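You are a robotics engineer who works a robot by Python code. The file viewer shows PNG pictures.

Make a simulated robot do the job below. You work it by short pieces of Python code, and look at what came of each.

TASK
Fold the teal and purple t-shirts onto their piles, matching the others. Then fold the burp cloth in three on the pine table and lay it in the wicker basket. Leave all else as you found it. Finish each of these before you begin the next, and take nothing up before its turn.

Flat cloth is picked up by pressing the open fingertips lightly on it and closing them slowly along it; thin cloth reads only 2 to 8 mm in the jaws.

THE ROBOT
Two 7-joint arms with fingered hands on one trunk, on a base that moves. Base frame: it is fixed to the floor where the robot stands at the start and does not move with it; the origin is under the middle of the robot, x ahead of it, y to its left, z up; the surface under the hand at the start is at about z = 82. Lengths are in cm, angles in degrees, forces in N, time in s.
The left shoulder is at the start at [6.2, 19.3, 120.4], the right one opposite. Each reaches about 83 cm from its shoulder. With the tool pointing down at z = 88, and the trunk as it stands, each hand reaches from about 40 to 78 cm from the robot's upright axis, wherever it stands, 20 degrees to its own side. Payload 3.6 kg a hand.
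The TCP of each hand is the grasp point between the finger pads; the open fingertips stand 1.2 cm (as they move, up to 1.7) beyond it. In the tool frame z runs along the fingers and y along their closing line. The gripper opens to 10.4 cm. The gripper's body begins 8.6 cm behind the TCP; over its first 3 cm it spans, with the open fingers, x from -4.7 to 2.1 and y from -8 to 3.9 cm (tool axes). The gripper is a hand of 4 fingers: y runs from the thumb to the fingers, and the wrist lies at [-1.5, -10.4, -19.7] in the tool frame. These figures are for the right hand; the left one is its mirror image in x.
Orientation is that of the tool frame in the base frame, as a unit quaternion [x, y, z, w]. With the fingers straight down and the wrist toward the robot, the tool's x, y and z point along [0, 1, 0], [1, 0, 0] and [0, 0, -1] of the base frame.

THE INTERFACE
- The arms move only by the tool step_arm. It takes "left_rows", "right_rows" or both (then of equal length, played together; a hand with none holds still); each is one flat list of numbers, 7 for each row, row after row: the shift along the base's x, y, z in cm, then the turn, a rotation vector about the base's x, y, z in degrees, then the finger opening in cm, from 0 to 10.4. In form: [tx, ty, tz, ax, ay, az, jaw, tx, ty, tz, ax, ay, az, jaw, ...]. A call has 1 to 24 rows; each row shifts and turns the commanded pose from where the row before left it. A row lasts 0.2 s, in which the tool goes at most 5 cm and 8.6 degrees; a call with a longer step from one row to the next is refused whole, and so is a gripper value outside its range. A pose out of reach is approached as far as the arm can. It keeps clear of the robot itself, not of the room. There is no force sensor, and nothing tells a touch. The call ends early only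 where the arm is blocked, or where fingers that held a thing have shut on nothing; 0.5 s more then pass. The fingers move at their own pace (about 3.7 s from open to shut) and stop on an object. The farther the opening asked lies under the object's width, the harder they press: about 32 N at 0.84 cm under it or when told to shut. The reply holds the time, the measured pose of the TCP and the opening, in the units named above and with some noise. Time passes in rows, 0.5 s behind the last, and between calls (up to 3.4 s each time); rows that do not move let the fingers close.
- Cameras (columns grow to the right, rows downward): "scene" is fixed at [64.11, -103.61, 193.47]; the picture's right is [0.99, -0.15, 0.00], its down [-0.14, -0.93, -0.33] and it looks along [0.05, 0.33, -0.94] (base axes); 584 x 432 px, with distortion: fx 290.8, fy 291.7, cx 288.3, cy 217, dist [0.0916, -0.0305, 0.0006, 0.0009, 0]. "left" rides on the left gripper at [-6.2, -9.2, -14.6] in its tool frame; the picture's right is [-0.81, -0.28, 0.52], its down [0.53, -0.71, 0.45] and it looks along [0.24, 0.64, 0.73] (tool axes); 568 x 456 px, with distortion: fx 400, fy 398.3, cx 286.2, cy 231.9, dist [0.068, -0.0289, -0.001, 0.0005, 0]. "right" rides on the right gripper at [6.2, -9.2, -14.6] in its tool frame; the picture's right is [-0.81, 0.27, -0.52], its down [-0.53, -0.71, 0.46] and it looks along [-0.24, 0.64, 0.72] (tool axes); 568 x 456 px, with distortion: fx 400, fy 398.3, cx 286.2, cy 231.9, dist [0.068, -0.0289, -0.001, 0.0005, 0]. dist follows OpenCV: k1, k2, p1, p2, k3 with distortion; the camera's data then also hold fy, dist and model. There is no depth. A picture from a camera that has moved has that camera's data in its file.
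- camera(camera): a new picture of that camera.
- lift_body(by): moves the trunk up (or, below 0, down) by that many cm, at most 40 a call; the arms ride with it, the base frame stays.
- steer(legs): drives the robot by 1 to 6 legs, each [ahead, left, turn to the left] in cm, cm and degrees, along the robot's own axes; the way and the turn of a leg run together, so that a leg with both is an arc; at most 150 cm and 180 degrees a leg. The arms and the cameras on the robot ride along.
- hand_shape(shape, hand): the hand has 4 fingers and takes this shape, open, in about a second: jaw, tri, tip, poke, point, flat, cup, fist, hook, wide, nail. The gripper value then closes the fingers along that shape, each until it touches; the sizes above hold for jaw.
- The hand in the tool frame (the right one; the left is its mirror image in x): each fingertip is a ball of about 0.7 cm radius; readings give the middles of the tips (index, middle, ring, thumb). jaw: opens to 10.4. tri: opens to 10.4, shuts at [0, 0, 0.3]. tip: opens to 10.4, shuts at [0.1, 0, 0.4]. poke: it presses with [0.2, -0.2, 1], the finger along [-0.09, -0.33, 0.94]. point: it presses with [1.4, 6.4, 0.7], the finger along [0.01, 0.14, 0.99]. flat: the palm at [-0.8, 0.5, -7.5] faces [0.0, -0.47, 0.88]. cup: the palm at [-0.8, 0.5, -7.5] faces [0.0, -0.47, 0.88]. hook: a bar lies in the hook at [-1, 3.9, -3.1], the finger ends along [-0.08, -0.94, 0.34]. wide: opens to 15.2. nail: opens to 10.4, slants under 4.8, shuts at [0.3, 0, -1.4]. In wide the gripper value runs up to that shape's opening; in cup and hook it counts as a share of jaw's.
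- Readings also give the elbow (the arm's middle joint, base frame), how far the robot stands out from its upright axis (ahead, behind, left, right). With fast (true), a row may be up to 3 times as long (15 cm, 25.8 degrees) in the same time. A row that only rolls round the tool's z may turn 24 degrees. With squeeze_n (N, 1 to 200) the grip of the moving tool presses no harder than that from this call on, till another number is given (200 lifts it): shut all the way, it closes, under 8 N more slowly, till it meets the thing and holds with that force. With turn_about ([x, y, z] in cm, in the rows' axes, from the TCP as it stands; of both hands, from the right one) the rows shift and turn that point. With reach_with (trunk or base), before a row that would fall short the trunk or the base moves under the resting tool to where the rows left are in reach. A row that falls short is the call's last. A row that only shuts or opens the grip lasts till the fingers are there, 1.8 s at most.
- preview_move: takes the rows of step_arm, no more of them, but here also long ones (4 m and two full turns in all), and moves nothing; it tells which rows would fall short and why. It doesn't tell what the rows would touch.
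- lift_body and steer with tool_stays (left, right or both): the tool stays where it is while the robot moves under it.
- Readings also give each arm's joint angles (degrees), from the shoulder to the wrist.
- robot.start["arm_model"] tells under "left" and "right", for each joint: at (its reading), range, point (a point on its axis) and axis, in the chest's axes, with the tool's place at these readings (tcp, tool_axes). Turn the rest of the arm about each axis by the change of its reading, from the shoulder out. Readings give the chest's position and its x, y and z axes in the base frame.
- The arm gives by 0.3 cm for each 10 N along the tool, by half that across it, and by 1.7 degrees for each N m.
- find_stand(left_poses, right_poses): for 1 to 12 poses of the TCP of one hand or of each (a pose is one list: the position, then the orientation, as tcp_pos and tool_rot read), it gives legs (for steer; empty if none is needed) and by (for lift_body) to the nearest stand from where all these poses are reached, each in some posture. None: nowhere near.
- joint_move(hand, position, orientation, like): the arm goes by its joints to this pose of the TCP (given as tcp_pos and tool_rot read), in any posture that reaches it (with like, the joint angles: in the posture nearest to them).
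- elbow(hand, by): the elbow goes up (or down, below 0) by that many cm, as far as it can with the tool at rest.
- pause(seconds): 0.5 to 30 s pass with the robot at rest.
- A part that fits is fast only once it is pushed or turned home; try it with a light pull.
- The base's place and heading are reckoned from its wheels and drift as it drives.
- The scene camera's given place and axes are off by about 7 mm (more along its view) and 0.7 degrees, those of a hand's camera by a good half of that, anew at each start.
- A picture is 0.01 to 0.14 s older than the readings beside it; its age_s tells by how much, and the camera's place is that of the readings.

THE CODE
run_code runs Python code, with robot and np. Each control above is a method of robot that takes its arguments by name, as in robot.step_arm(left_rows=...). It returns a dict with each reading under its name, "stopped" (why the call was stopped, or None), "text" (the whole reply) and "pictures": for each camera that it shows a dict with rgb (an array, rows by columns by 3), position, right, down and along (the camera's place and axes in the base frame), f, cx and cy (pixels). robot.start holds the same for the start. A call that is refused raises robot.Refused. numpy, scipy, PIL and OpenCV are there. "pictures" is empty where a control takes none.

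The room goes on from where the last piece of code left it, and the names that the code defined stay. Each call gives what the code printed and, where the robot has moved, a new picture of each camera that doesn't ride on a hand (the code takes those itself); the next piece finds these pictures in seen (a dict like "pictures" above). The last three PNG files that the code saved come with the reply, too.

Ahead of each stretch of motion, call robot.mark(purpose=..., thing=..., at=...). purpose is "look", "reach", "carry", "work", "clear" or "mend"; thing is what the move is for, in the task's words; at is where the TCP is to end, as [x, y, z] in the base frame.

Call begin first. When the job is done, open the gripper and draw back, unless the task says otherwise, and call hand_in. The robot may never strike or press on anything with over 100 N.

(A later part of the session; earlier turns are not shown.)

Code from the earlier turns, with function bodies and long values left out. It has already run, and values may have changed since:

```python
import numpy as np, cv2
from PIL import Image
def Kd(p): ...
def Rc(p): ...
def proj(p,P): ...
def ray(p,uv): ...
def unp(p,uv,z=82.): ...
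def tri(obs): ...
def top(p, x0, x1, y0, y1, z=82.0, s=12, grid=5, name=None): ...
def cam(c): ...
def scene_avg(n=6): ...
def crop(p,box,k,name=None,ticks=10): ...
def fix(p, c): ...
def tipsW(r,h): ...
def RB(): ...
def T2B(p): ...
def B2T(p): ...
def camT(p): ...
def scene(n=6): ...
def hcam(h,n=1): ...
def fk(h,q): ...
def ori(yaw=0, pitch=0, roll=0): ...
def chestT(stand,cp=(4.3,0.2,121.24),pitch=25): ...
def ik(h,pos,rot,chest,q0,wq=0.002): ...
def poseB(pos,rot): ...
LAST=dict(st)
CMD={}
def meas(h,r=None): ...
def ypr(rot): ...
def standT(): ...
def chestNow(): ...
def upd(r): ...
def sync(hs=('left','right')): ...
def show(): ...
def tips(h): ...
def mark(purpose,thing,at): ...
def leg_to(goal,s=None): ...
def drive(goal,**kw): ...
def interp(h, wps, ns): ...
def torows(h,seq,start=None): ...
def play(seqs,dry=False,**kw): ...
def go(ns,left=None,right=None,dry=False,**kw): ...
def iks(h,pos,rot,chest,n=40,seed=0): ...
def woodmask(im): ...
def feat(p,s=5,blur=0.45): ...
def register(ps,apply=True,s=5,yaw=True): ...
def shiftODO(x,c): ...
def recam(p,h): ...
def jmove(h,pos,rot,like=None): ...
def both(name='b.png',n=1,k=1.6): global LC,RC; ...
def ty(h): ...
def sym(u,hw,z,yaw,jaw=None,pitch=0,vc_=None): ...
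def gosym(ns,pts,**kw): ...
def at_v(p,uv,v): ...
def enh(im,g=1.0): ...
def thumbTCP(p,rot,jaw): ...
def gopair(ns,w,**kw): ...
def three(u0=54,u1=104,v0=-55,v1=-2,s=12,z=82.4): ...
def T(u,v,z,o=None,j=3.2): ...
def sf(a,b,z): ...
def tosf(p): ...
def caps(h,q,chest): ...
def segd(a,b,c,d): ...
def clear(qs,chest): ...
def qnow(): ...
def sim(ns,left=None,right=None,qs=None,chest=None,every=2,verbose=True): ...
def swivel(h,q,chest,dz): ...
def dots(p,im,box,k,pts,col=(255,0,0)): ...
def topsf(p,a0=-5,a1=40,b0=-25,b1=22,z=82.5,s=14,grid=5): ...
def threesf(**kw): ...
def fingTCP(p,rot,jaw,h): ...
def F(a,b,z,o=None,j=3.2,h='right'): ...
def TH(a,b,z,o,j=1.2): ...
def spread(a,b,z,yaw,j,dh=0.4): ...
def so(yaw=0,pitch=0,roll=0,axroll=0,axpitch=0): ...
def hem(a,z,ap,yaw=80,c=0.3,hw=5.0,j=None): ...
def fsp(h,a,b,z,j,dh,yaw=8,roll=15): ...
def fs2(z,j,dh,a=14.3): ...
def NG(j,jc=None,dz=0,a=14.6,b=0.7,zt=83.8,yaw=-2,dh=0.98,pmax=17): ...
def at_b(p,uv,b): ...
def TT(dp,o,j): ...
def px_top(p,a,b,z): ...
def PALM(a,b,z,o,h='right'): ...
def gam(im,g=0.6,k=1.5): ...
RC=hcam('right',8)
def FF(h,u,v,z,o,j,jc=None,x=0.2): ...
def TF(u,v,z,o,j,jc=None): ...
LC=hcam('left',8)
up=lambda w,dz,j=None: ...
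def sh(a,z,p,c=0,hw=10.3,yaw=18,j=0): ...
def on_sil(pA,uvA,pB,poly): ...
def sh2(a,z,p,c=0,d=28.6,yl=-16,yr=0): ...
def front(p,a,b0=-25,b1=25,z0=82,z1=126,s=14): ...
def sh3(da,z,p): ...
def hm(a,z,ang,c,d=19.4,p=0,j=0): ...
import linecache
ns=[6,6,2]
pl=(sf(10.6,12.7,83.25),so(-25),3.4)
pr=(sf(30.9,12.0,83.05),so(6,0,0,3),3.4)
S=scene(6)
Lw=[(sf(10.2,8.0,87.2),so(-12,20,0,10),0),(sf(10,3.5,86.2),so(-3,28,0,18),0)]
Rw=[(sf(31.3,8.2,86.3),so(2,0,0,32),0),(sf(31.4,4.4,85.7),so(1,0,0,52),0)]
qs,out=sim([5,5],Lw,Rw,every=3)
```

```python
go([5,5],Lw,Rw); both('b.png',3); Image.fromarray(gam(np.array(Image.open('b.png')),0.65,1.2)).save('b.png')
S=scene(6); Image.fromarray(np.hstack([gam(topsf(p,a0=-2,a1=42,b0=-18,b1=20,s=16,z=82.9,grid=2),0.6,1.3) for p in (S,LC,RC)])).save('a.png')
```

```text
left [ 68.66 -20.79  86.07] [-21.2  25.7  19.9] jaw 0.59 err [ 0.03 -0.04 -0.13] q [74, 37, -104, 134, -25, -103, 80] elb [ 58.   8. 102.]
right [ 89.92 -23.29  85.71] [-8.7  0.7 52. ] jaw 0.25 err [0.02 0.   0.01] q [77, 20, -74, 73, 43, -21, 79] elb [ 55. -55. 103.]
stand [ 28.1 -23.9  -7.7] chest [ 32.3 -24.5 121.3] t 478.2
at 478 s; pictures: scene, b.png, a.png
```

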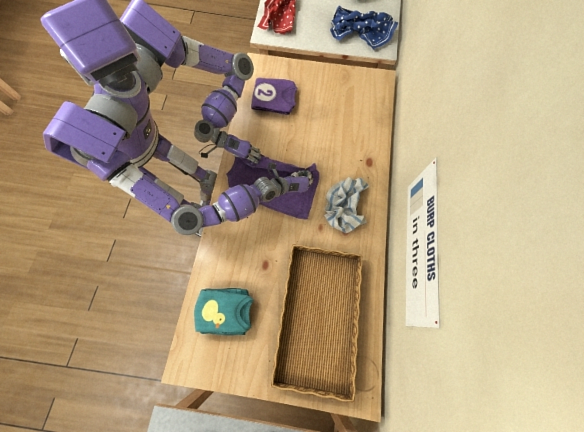

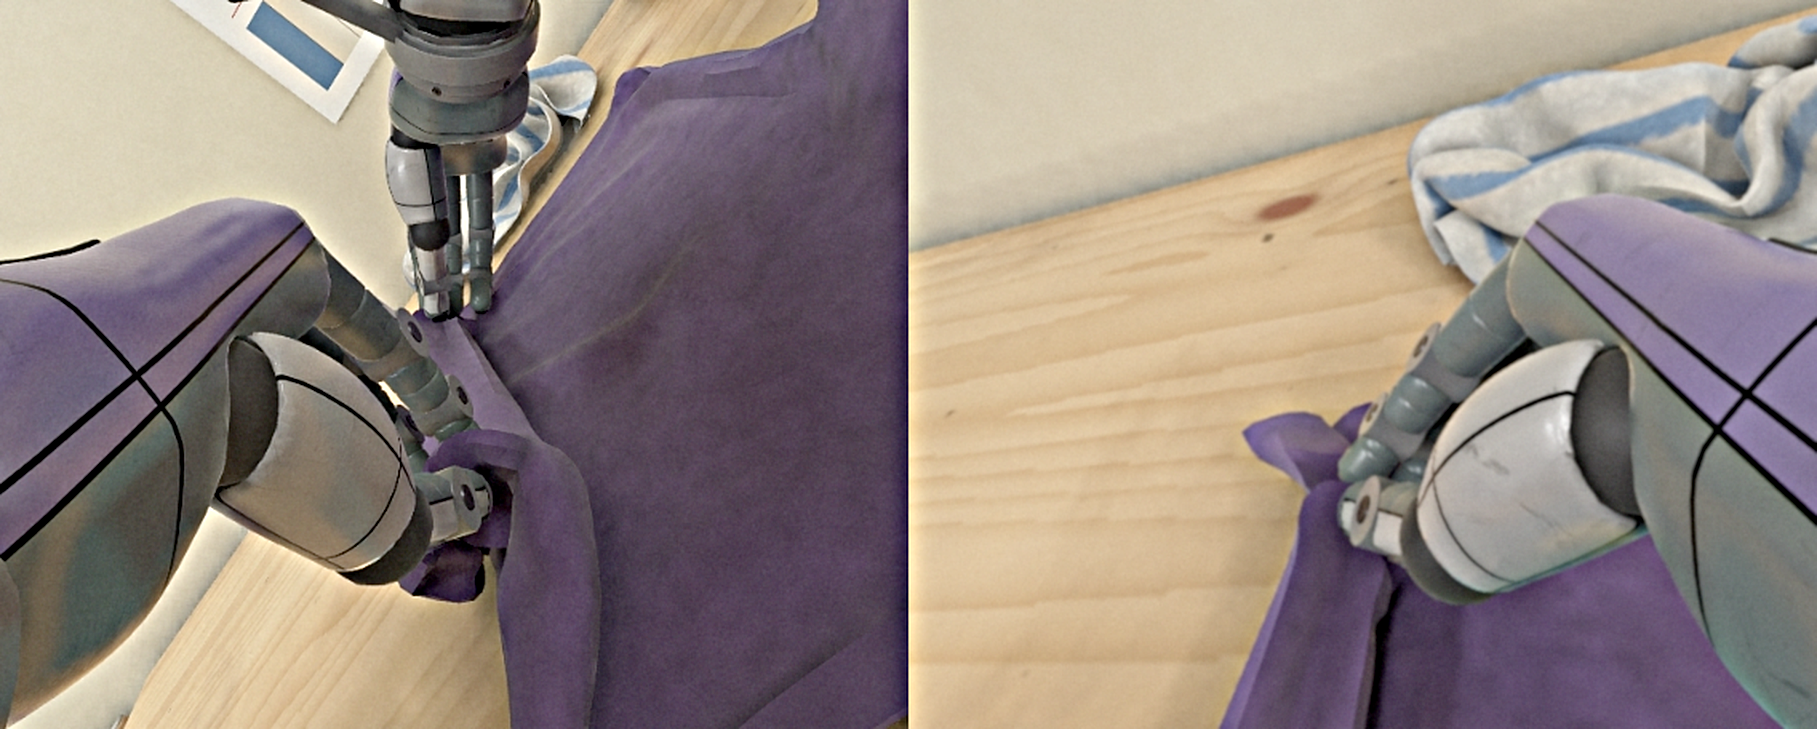

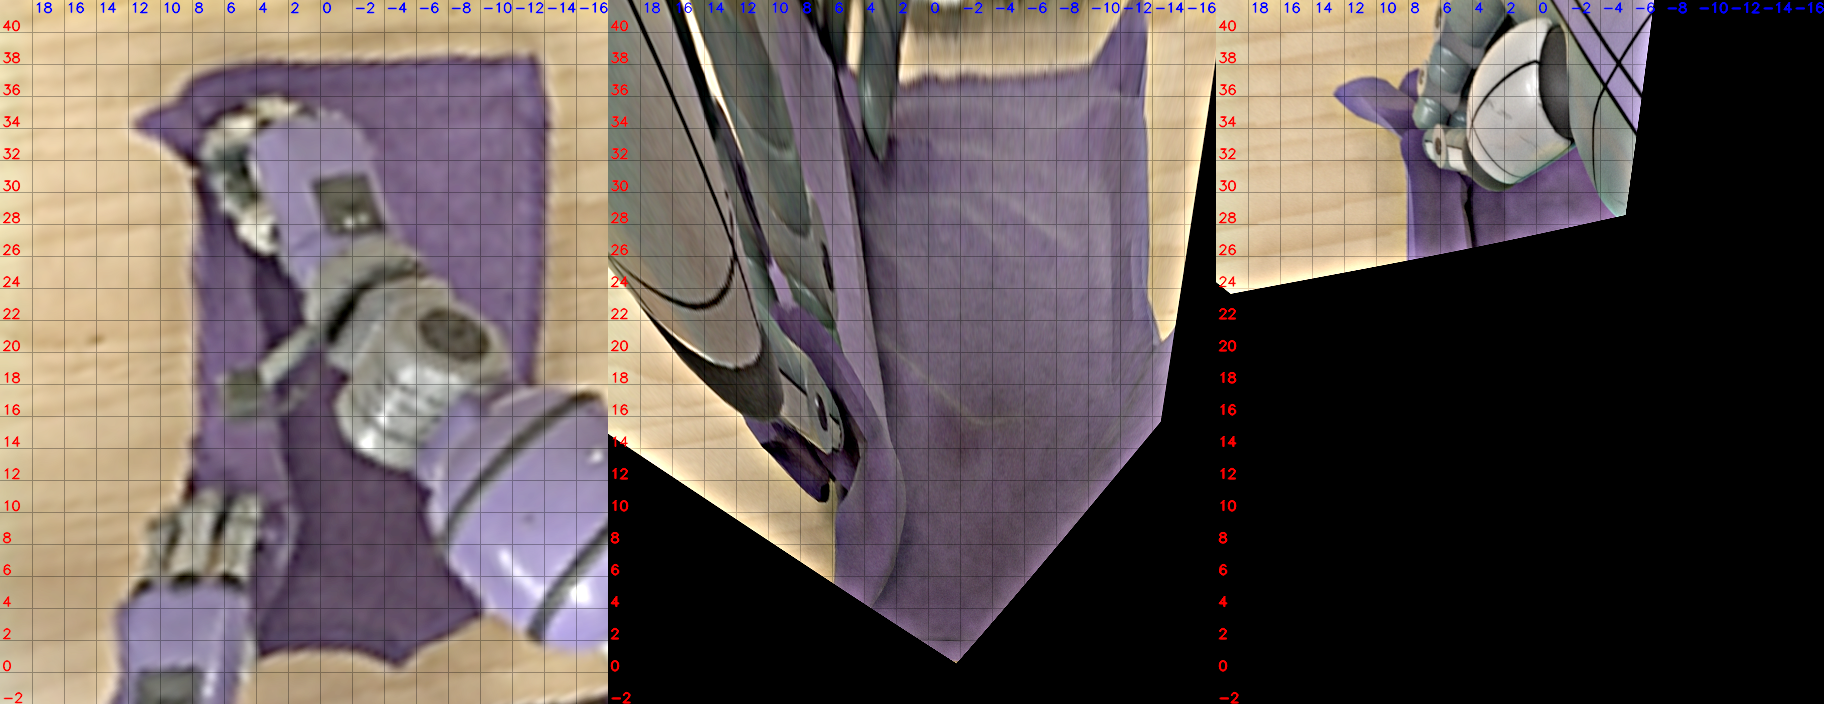

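```python
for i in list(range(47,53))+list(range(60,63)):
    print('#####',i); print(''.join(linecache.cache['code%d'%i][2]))
Image.fromarray(np.hstack([gam(crop(LC,(230,170,400,456),3.6,ticks=20),0.55,1.3),gam(crop(RC,(170,220,340,456),4.36,ticks=20),0.55,1.3)[:1029]]) if False else gam(crop(LC,(230,170,400,456),4,ticks=20),0.55,1.3)).save('a.png')
Image.fromarray(gam(crop(RC,(170,220,370,456),4.5,ticks=20),0.55,1.3)).save('c.png')
```

```text
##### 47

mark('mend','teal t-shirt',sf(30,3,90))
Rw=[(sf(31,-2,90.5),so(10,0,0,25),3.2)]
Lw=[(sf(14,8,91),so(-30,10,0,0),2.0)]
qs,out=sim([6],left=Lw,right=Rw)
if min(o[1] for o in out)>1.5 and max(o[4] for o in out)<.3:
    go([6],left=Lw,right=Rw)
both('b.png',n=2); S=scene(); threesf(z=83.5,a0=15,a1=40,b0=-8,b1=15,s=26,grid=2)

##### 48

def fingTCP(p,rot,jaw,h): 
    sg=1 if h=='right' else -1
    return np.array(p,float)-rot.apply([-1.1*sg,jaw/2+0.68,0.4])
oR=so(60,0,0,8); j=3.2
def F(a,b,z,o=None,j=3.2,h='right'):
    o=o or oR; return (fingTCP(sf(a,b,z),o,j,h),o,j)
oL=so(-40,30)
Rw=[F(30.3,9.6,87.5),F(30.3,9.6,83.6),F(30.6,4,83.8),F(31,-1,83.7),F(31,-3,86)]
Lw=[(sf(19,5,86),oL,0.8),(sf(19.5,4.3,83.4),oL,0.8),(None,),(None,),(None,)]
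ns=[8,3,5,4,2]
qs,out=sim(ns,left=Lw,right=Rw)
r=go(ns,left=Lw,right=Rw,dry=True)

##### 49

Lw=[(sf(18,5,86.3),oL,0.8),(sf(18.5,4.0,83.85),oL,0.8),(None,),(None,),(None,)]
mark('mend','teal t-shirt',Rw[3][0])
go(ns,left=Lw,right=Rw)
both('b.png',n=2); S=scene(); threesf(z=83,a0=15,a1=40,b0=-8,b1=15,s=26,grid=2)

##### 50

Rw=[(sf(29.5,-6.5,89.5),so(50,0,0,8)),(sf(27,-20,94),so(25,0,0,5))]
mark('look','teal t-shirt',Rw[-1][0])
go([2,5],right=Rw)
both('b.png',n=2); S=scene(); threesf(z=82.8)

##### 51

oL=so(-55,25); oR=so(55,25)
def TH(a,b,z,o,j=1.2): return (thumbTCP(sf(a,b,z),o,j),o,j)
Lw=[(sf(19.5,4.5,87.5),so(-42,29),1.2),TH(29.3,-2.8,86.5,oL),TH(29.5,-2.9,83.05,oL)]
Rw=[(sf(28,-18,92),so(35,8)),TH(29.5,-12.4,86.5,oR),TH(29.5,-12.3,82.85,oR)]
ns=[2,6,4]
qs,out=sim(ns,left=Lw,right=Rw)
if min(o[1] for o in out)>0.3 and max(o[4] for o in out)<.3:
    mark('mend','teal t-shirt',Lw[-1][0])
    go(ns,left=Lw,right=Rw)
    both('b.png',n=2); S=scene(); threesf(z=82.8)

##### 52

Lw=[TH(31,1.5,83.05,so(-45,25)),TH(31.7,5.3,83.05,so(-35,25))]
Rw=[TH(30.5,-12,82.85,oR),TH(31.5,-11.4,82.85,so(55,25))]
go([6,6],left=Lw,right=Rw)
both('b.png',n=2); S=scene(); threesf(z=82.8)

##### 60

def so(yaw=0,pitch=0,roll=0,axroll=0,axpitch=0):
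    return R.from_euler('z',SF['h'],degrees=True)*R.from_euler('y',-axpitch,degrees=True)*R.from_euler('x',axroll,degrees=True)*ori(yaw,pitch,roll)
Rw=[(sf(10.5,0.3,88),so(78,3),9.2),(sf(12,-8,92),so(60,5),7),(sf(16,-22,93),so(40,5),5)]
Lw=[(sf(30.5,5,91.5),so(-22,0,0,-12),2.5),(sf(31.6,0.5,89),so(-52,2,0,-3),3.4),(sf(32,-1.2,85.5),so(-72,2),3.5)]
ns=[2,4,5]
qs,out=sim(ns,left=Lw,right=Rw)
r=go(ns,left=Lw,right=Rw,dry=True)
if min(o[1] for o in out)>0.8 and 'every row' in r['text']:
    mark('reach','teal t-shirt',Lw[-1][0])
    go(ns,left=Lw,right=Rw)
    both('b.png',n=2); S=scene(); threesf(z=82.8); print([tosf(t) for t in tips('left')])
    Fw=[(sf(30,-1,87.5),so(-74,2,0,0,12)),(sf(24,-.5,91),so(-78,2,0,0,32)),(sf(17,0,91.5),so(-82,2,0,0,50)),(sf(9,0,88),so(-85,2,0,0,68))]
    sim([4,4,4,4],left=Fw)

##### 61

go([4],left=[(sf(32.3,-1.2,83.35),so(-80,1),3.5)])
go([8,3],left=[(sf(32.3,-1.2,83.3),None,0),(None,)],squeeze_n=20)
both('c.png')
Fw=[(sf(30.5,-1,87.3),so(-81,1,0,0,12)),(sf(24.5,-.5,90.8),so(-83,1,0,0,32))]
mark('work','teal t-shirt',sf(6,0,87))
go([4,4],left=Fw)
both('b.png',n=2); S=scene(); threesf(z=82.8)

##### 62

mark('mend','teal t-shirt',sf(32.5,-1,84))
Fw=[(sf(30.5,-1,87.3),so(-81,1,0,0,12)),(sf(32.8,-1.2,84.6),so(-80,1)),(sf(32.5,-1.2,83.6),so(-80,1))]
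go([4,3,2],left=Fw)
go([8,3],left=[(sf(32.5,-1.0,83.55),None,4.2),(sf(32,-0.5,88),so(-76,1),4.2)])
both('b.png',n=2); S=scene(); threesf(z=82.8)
at 478 s; pictures: a.png, c.png
```

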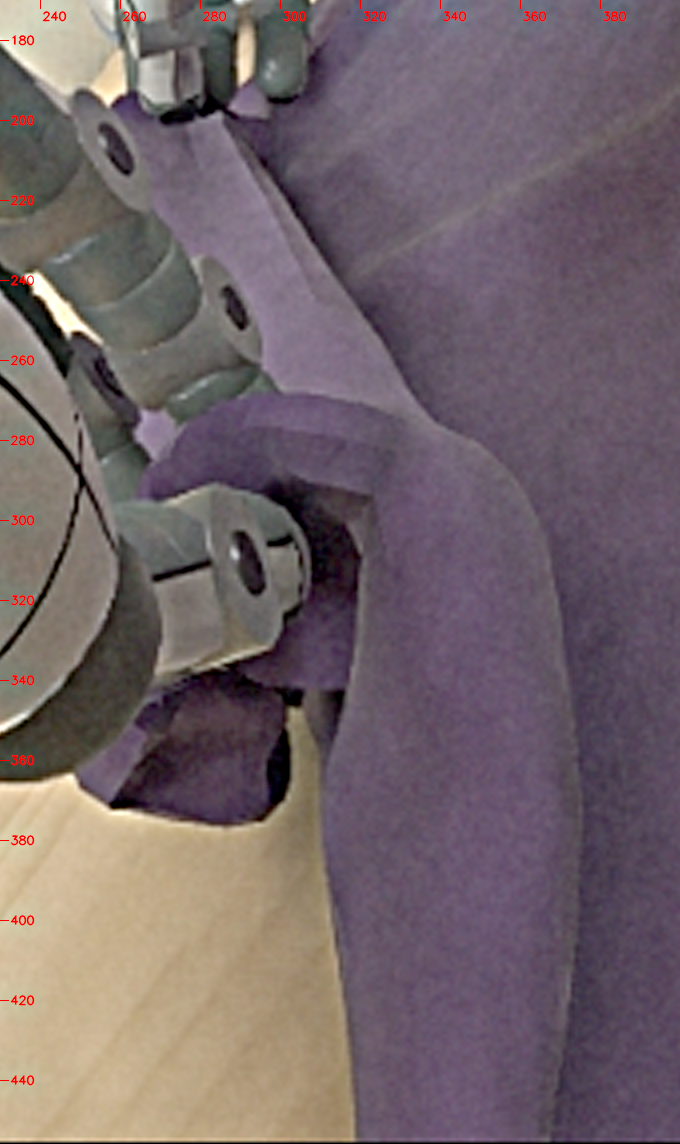

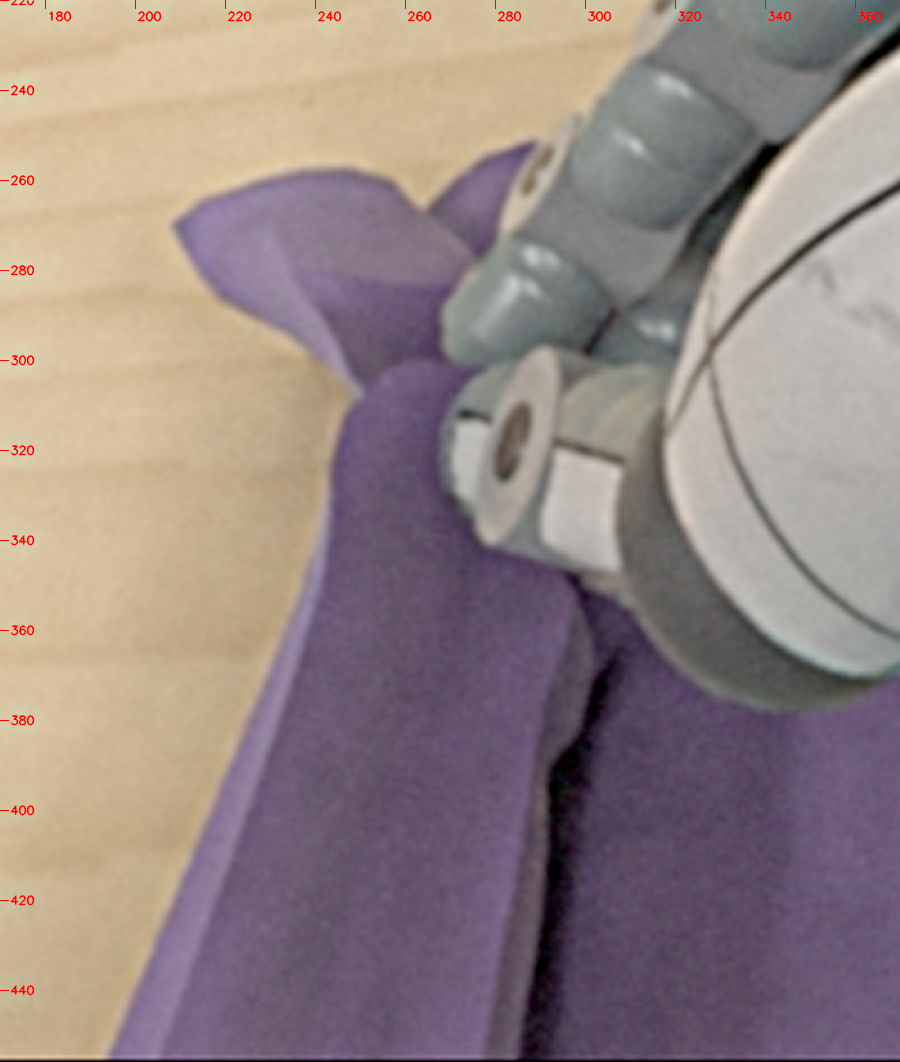

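```python
Lw=[(sf(10.2,8.0,87.8),so(-12,20,0,10),0),(sf(10.3,12.8,87.0),so(-25,6,0,0),0)]
Rw=[(sf(31.3,8.4,86.0),so(2,0,0,30),0),(sf(31.1,12.0,84.0),so(6,0,0,6),0)]
qs,out=sim([5,5],Lw,Rw,every=3)
mark('mend','purple t-shirt',Lw[-1][0])
go([5,5],Lw,Rw); both('b.png',3); Image.fromarray(gam(np.array(Image.open('b.png')),0.65,1.2)).save('b.png')
S=scene(6); Image.fromarray(np.hstack([gam(topsf(p,a0=-2,a1=42,b0=-18,b1=20,s=16,z=82.7,grid=2),0.6,1.3) for p in (S,LC,RC)])).save('a.png')
```

```text
0:9.8 fing-cam e0.0 low87palm | 3:8.2 fing-cam e0.0 low89palm | 6:6.7 fing-cam e0.0 low90palm | 9:5.0 fing-cam e0.0 low89palm
{'left': [92, 74, -100, 135, 23, -44, 61], 'right': [92, -10, -86, 48, 35, -57, 69]}
left [ 70.4  -11.64  86.92] [-34.1   6.1   0.1] jaw 0.53 err [-0.01 -0.02 -0.08] q [90, 74, -98, 135, 23, -44, 61] elb [ 51.  22. 115.]
right [ 90.86 -15.85  83.98] [-3.6  0.6  5.7] jaw 0.27 err [ 0.05 -0.11 -0.02] q [92, -11, -86, 47, 35, -58, 68] elb [ 60. -39. 109.]
stand [ 28.1 -23.9  -7.7] chest [ 32.3 -24.5 121.2] t 480.8
at 481 s; pictures: scene, b.png, a.png
```

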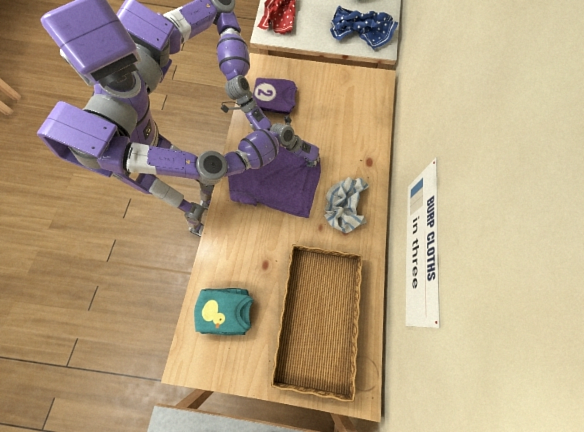

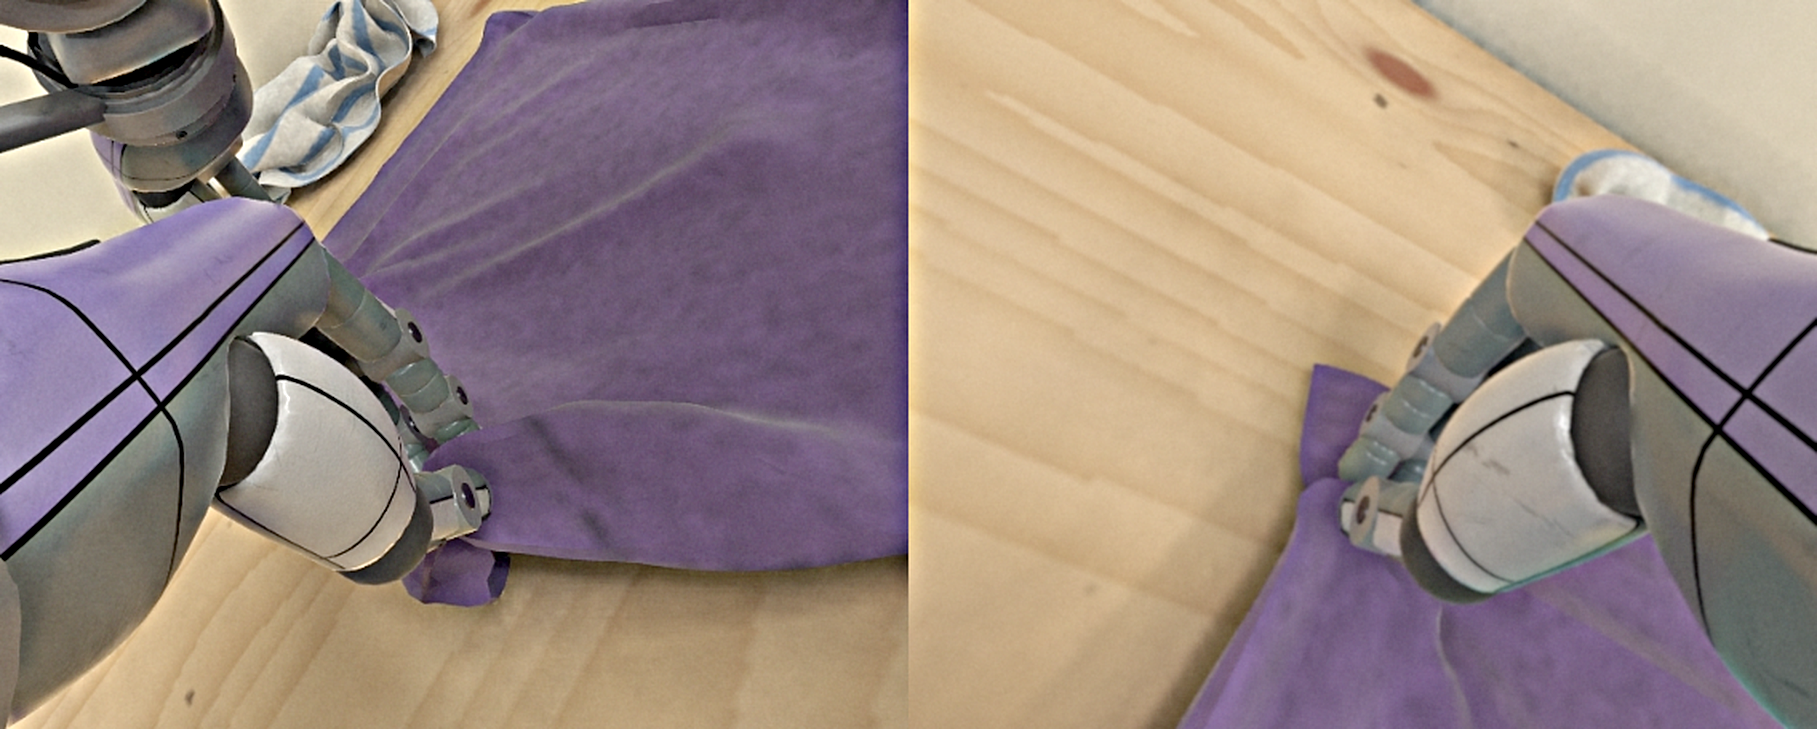

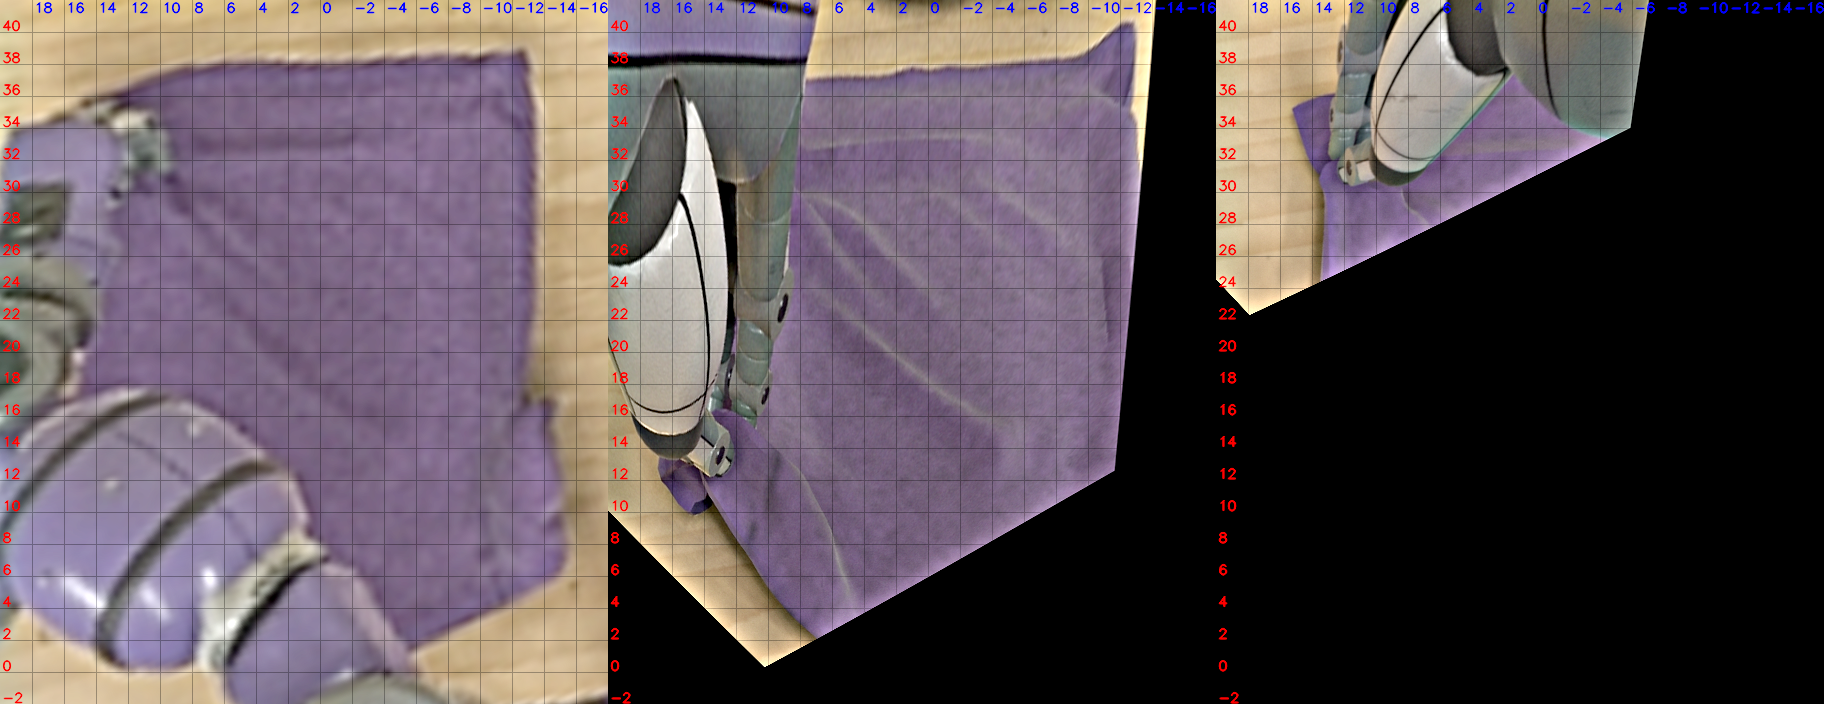

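```python
oL=so(-25,6,0,24)
Lw=[(sf(10.2,13.2,86.0),oL,0),(sf(10.2,12.6,85.0),oL,0.5),(sf(10.2,12.4,85.0),oL,4.2),(sf(10.0,12.6,88.5),so(-27,4,0,14),4.2),(sf(9.0,16.5,89.5),so(-35,0,0,0),3.8)]
Rw=[(sf(31.1,12.1,83.3),so(6,0,0,3),0),(sf(31.1,12.1,83.15),so(6,0,0,3),0.4),(sf(31.1,12.1,83.15),so(6,0,0,3),3.6),(sf(31.5,12.1,86),so(6,0,0,3),3.6),(sf(34,12.6,86),so(6,0,0,4),3.2)]
ns=[4,2,8,3,4]
qs,out=sim(ns,Lw,Rw,every=3)
if max(o_[4] for o_ in out)<0.3 and min(o_[1] for o_ in out)>1:
    go(ns,Lw,Rw); both('b.png',3); Image.fromarray(gam(np.array(Image.open('b.png')),0.65,1.2)).save('b.png')
    S=scene(6); Image.fromarray(np.hstack([gam(topsf(p,a0=-2,a1=42,b0=-16,b1=24,s=15,z=82.7,grid=2),0.6,1.3) for p in (S,LC,RC)])).save('a.png')
```

```text
2:5.3 fing-fore2 e0.0 low89palm | 5:5.9 fing-fore2 e0.0 low89palm | 8:5.9 fing-fore2 e0.0 low89palm | 11:5.9 fing-fore2 e0.0 low89palm | 14:5.8 fing-fore2 e0.0 low89palm | 17:5.8 fing-fore2 e0.0 low91palm | 20:7.5 fing-cam e0.0 low91palm
{'left': [99, 81, -99, 133, 55, -40, 27], 'right': [96, -20, -83, 28, 41, -53, 57]}
left [69.68 -7.76 89.4 ] [-44.3   0.2  -0.2] jaw 3.73 err [-0.04  0.   -0.1 ] q [101, 81, -101, 132, 55, -39, 27] elb [ 48.  24. 118.]
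right [ 93.78 -15.61  86.08] [-3.4  0.5  3.7] jaw 3.07 err [ 0.01 -0.    0.08] q [95, -20, -82, 27, 40, -53, 57] elb [ 60. -34. 111.]
stand [ 28.1 -23.9  -7.7] chest [ 32.3 -24.5 121.3] t 488.6
at 489 s; pictures: scene, b.png, a.png
```

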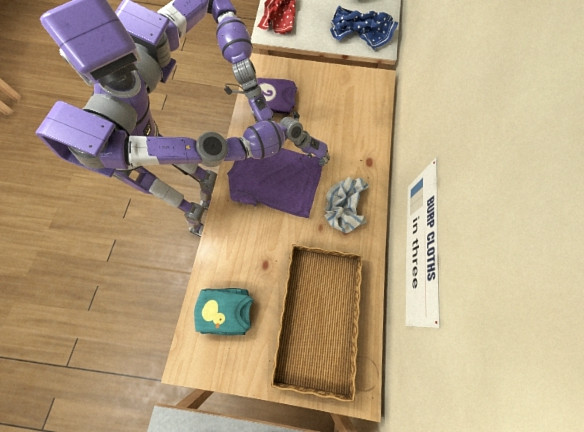

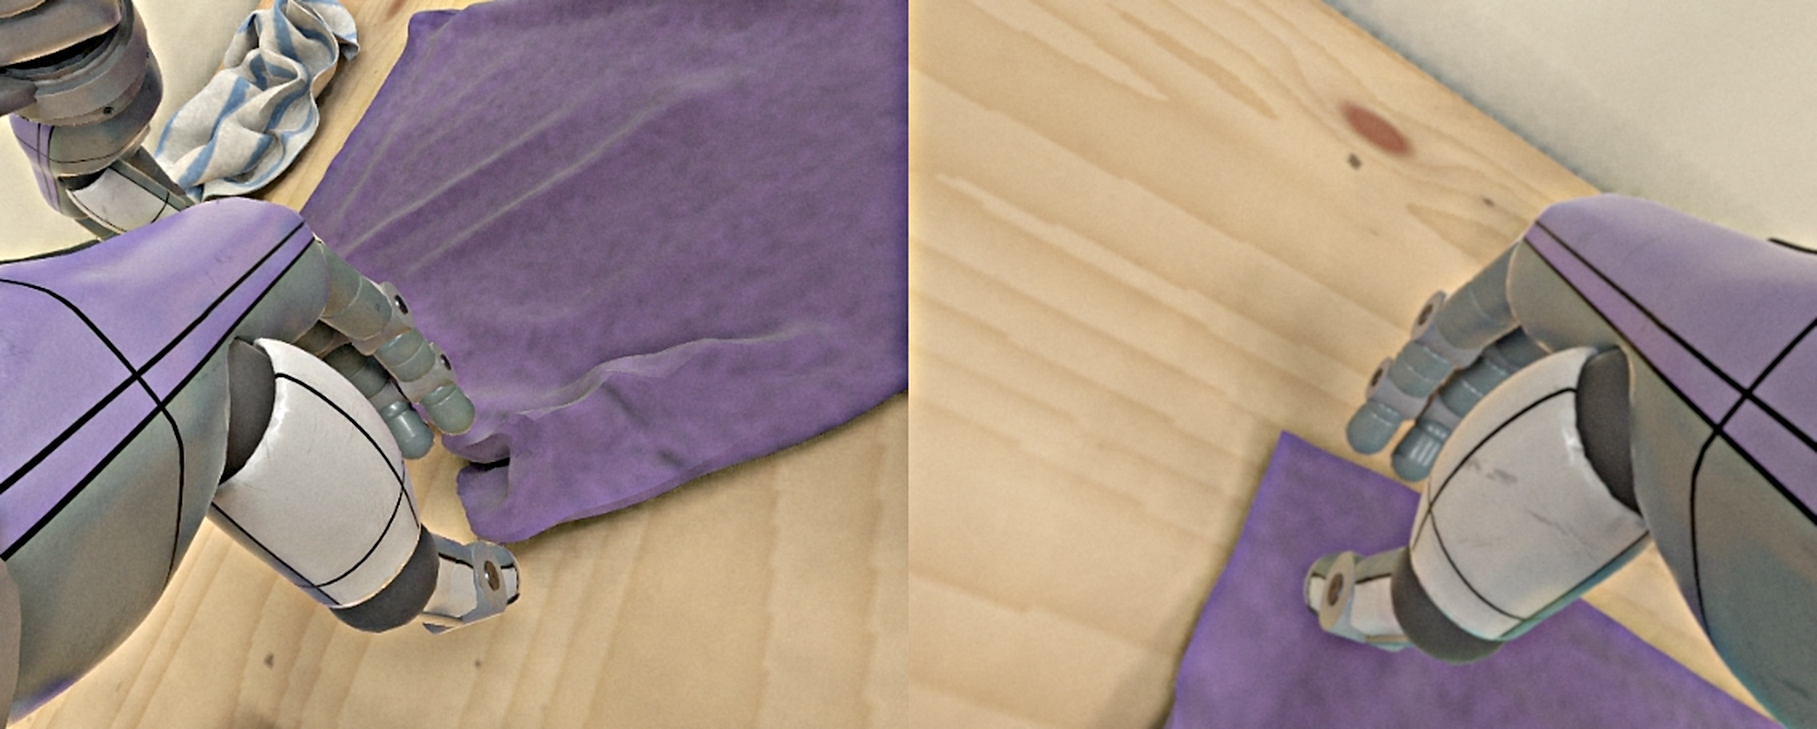

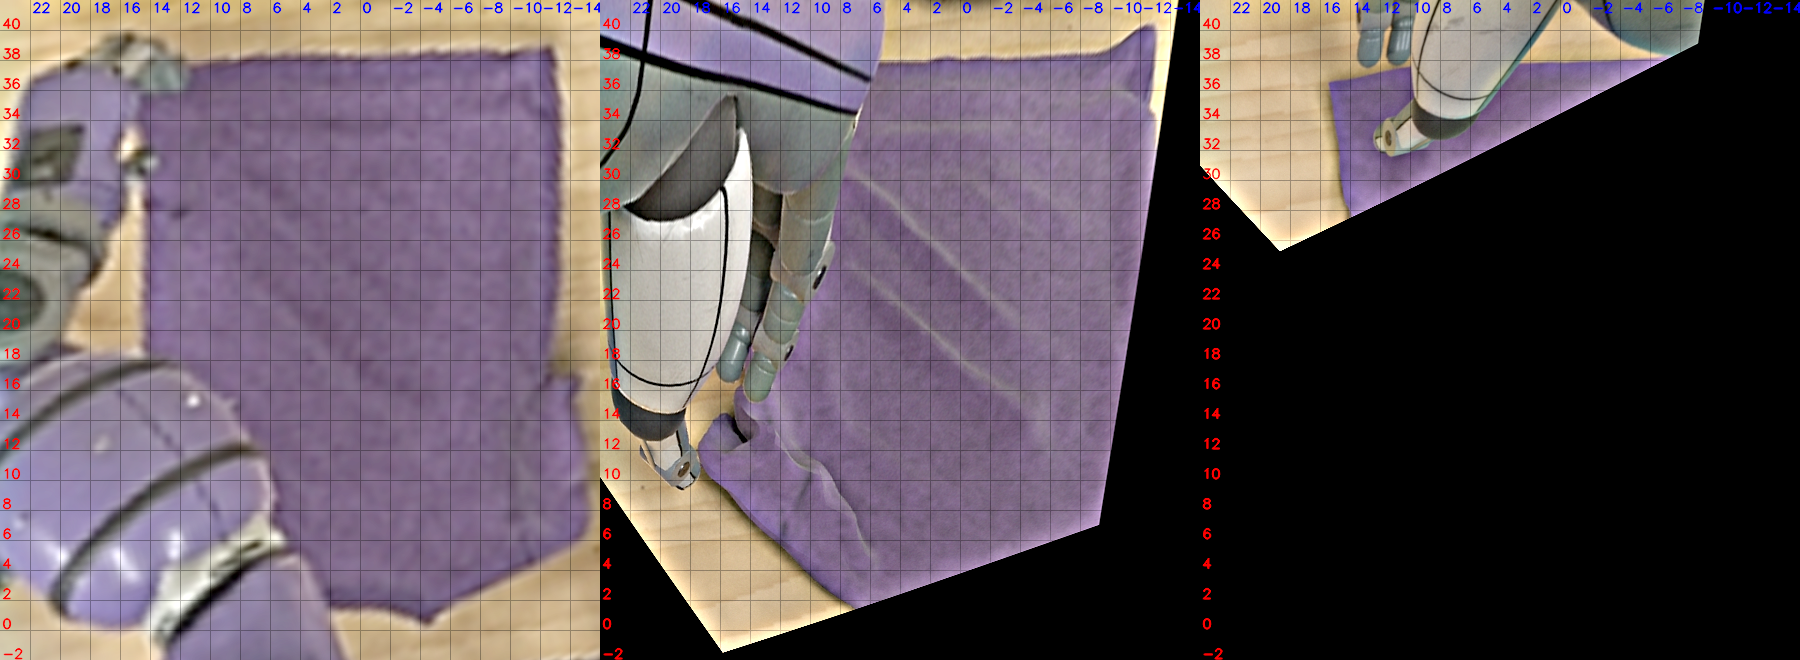

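```python
Image.fromarray(np.hstack([gam(crop(LC,(240,190,460,360),4.6,ticks=20),0.55,1.4)[:780], gam(topsf(LC,a0=0,a1=20,b0=3,b1=22,s=39,z=83.3,grid=2),0.55,1.3)])).save('a.png')
```

```text
at 489 s; pictures: a.png
```

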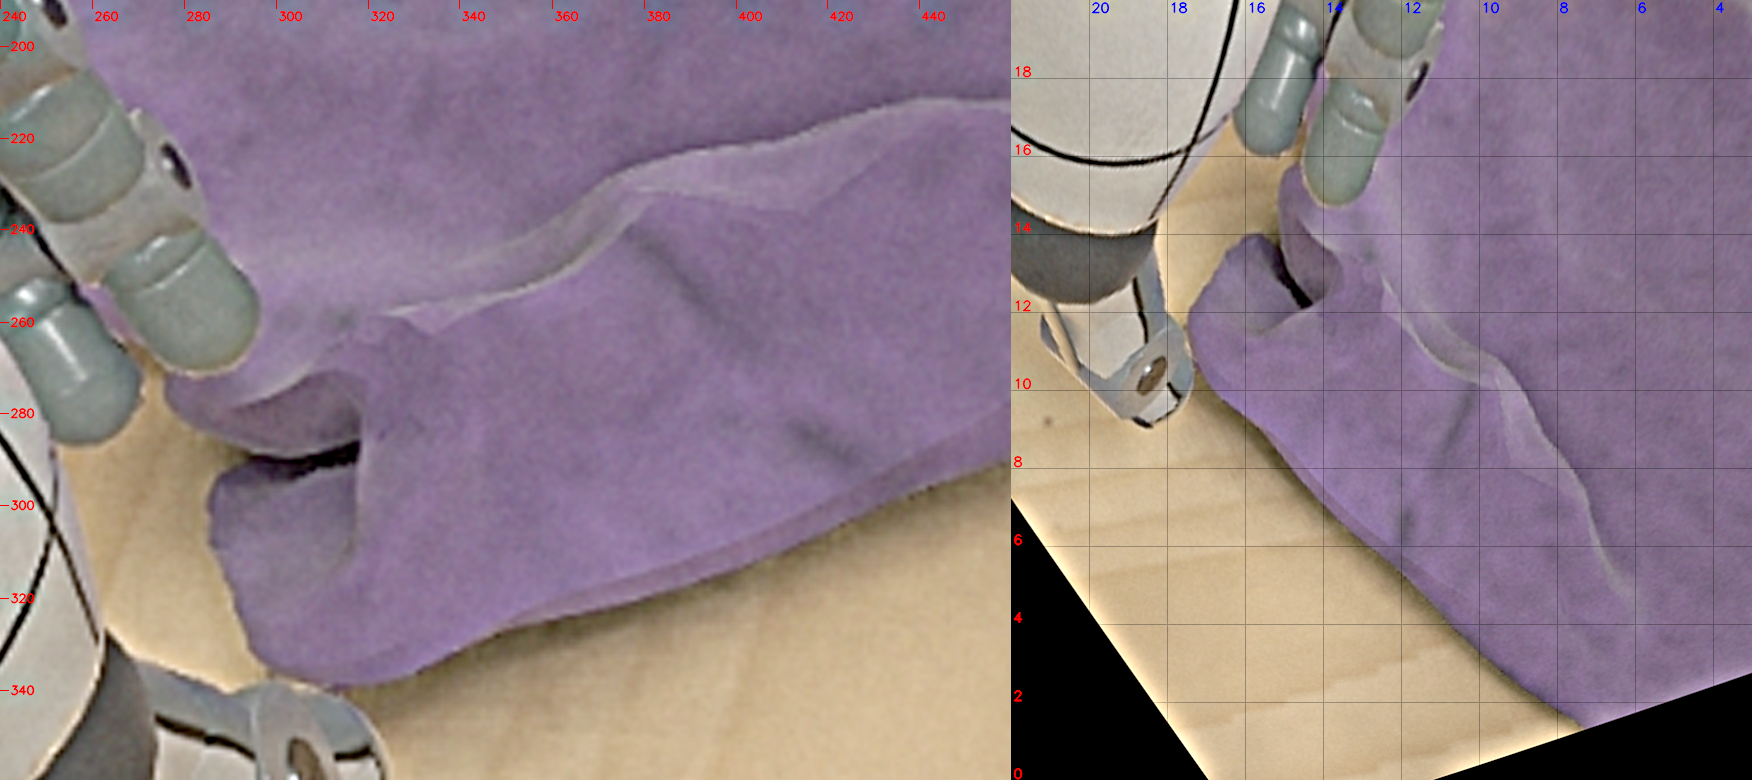

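```python
sync()
pl=(sf(11.5,16.0,83.1),so(-15),3.0); pr=(sf(33.2,13.9,83.05),so(9,0,0,4),3.2)
Lw=[up(pl,3.5),up(pl,1.9)]; Rw=[up(pr,2.3),up(pr,1.3)]
ns=[4,2]
qs,out=sim(ns+[2],Lw+[pl],Rw+[pr],every=2)
if max(o_[4] for o_ in out)<0.3 and min(o_[1] for o_ in out)>1:
    mark('reach','purple t-shirt',pl[0])
    go(ns,Lw,Rw); both('b.png',3); S=scene(6); Image.fromarray(np.hstack([gam(topsf(p,a0=2,a1=42,b0=-2,b1=24,s=20,z=82.7,grid=2),0.6,1.3) for p in (S,LC,RC)])).save('a.png')
    Image.fromarray(gam(np.array(Image.open('b.png')),0.65,1.2)).save('b.png')
    for h_ in CMD: print([tosf(t) for t in tips(h_)])
```

```text
1:6.0 fing-cam e0.0 low91palm | 3:5.7 fing-cam e0.0 low91palm | 5:6.0 fing-cam e0.0 low90palm | 7:6.3 fing-cam e0.3 low88palm
{'left': [89, 71, -99, 127, 25, -48, 66], 'right': [94, -23, -90, 22, 46, -46, 55]}
at 489 s; pictures: none, as the robot has not moved
```

```python
pr=(sf(32.6,13.8,83.08),so(13,0,0,5),3.2)
Lw=[up(pl,3.5),up(pl,1.9)]; Rw=[up(pr,2.3),up(pr,1.3)]
ns=[4,2]
qs,out=sim(ns+[2],Lw+[pl],Rw+[pr],every=2)
if max(o_[4] for o_ in out)<0.1 and min(o_[1] for o_ in out)>1:
    mark('reach','purple t-shirt',pl[0])
    go(ns,Lw,Rw); both('b.png',3); S=scene(6); Image.fromarray(np.hstack([gam(topsf(p,a0=2,a1=42,b0=-2,b1=24,s=20,z=82.7,grid=2),0.6,1.3) for p in (S,LC,RC)])).save('a.png')
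    Image.fromarray(gam(np.array(Image.open('b.png')),0.65,1.2)).save('b.png')
    for h_ in CMD: print([tosf(t) for t in tips(h_)])
```

```text
1:5.4 fing-cam e0.0 low91palm | 3:4.9 fing-cam e0.0 low91palm | 5:5.4 fing-cam e0.0 low90palm | 7:5.8 fing-cam e0.0 low88palm
{'left': [89, 71, -99, 127, 25, -48, 66], 'right': [92, -19, -83, 29, 40, -47, 52]}
left [72.19 -8.65 85.1 ] [-23.9  -0.1   0. ] jaw 3.13 err [0.08 0.01 0.1 ] q [91, 72, -98, 130, 29, -50, 64] elb [ 52.  21. 115.]
right [ 92.65 -14.18  84.28] [3.8 1.2 5. ] jaw 3.09 err [ 0.06  0.03 -0.1 ] q [92, -17, -82, 33, 39, -49, 53] elb [ 60. -35. 110.]
stand [ 28.1 -23.9  -7.7] chest [ 32.3 -24.5 121.3] t 490.9
[array([13.6, 15. ]), array([14. , 16.5]), array([14.5, 18. ]), array([ 9.3, 16.6])]
[array([34.8, 15. ]), array([35.1, 13.3]), array([35.5, 11.7]), array([30.3, 13.4])]
at 491 s; pictures: scene, a.png, b.png
```

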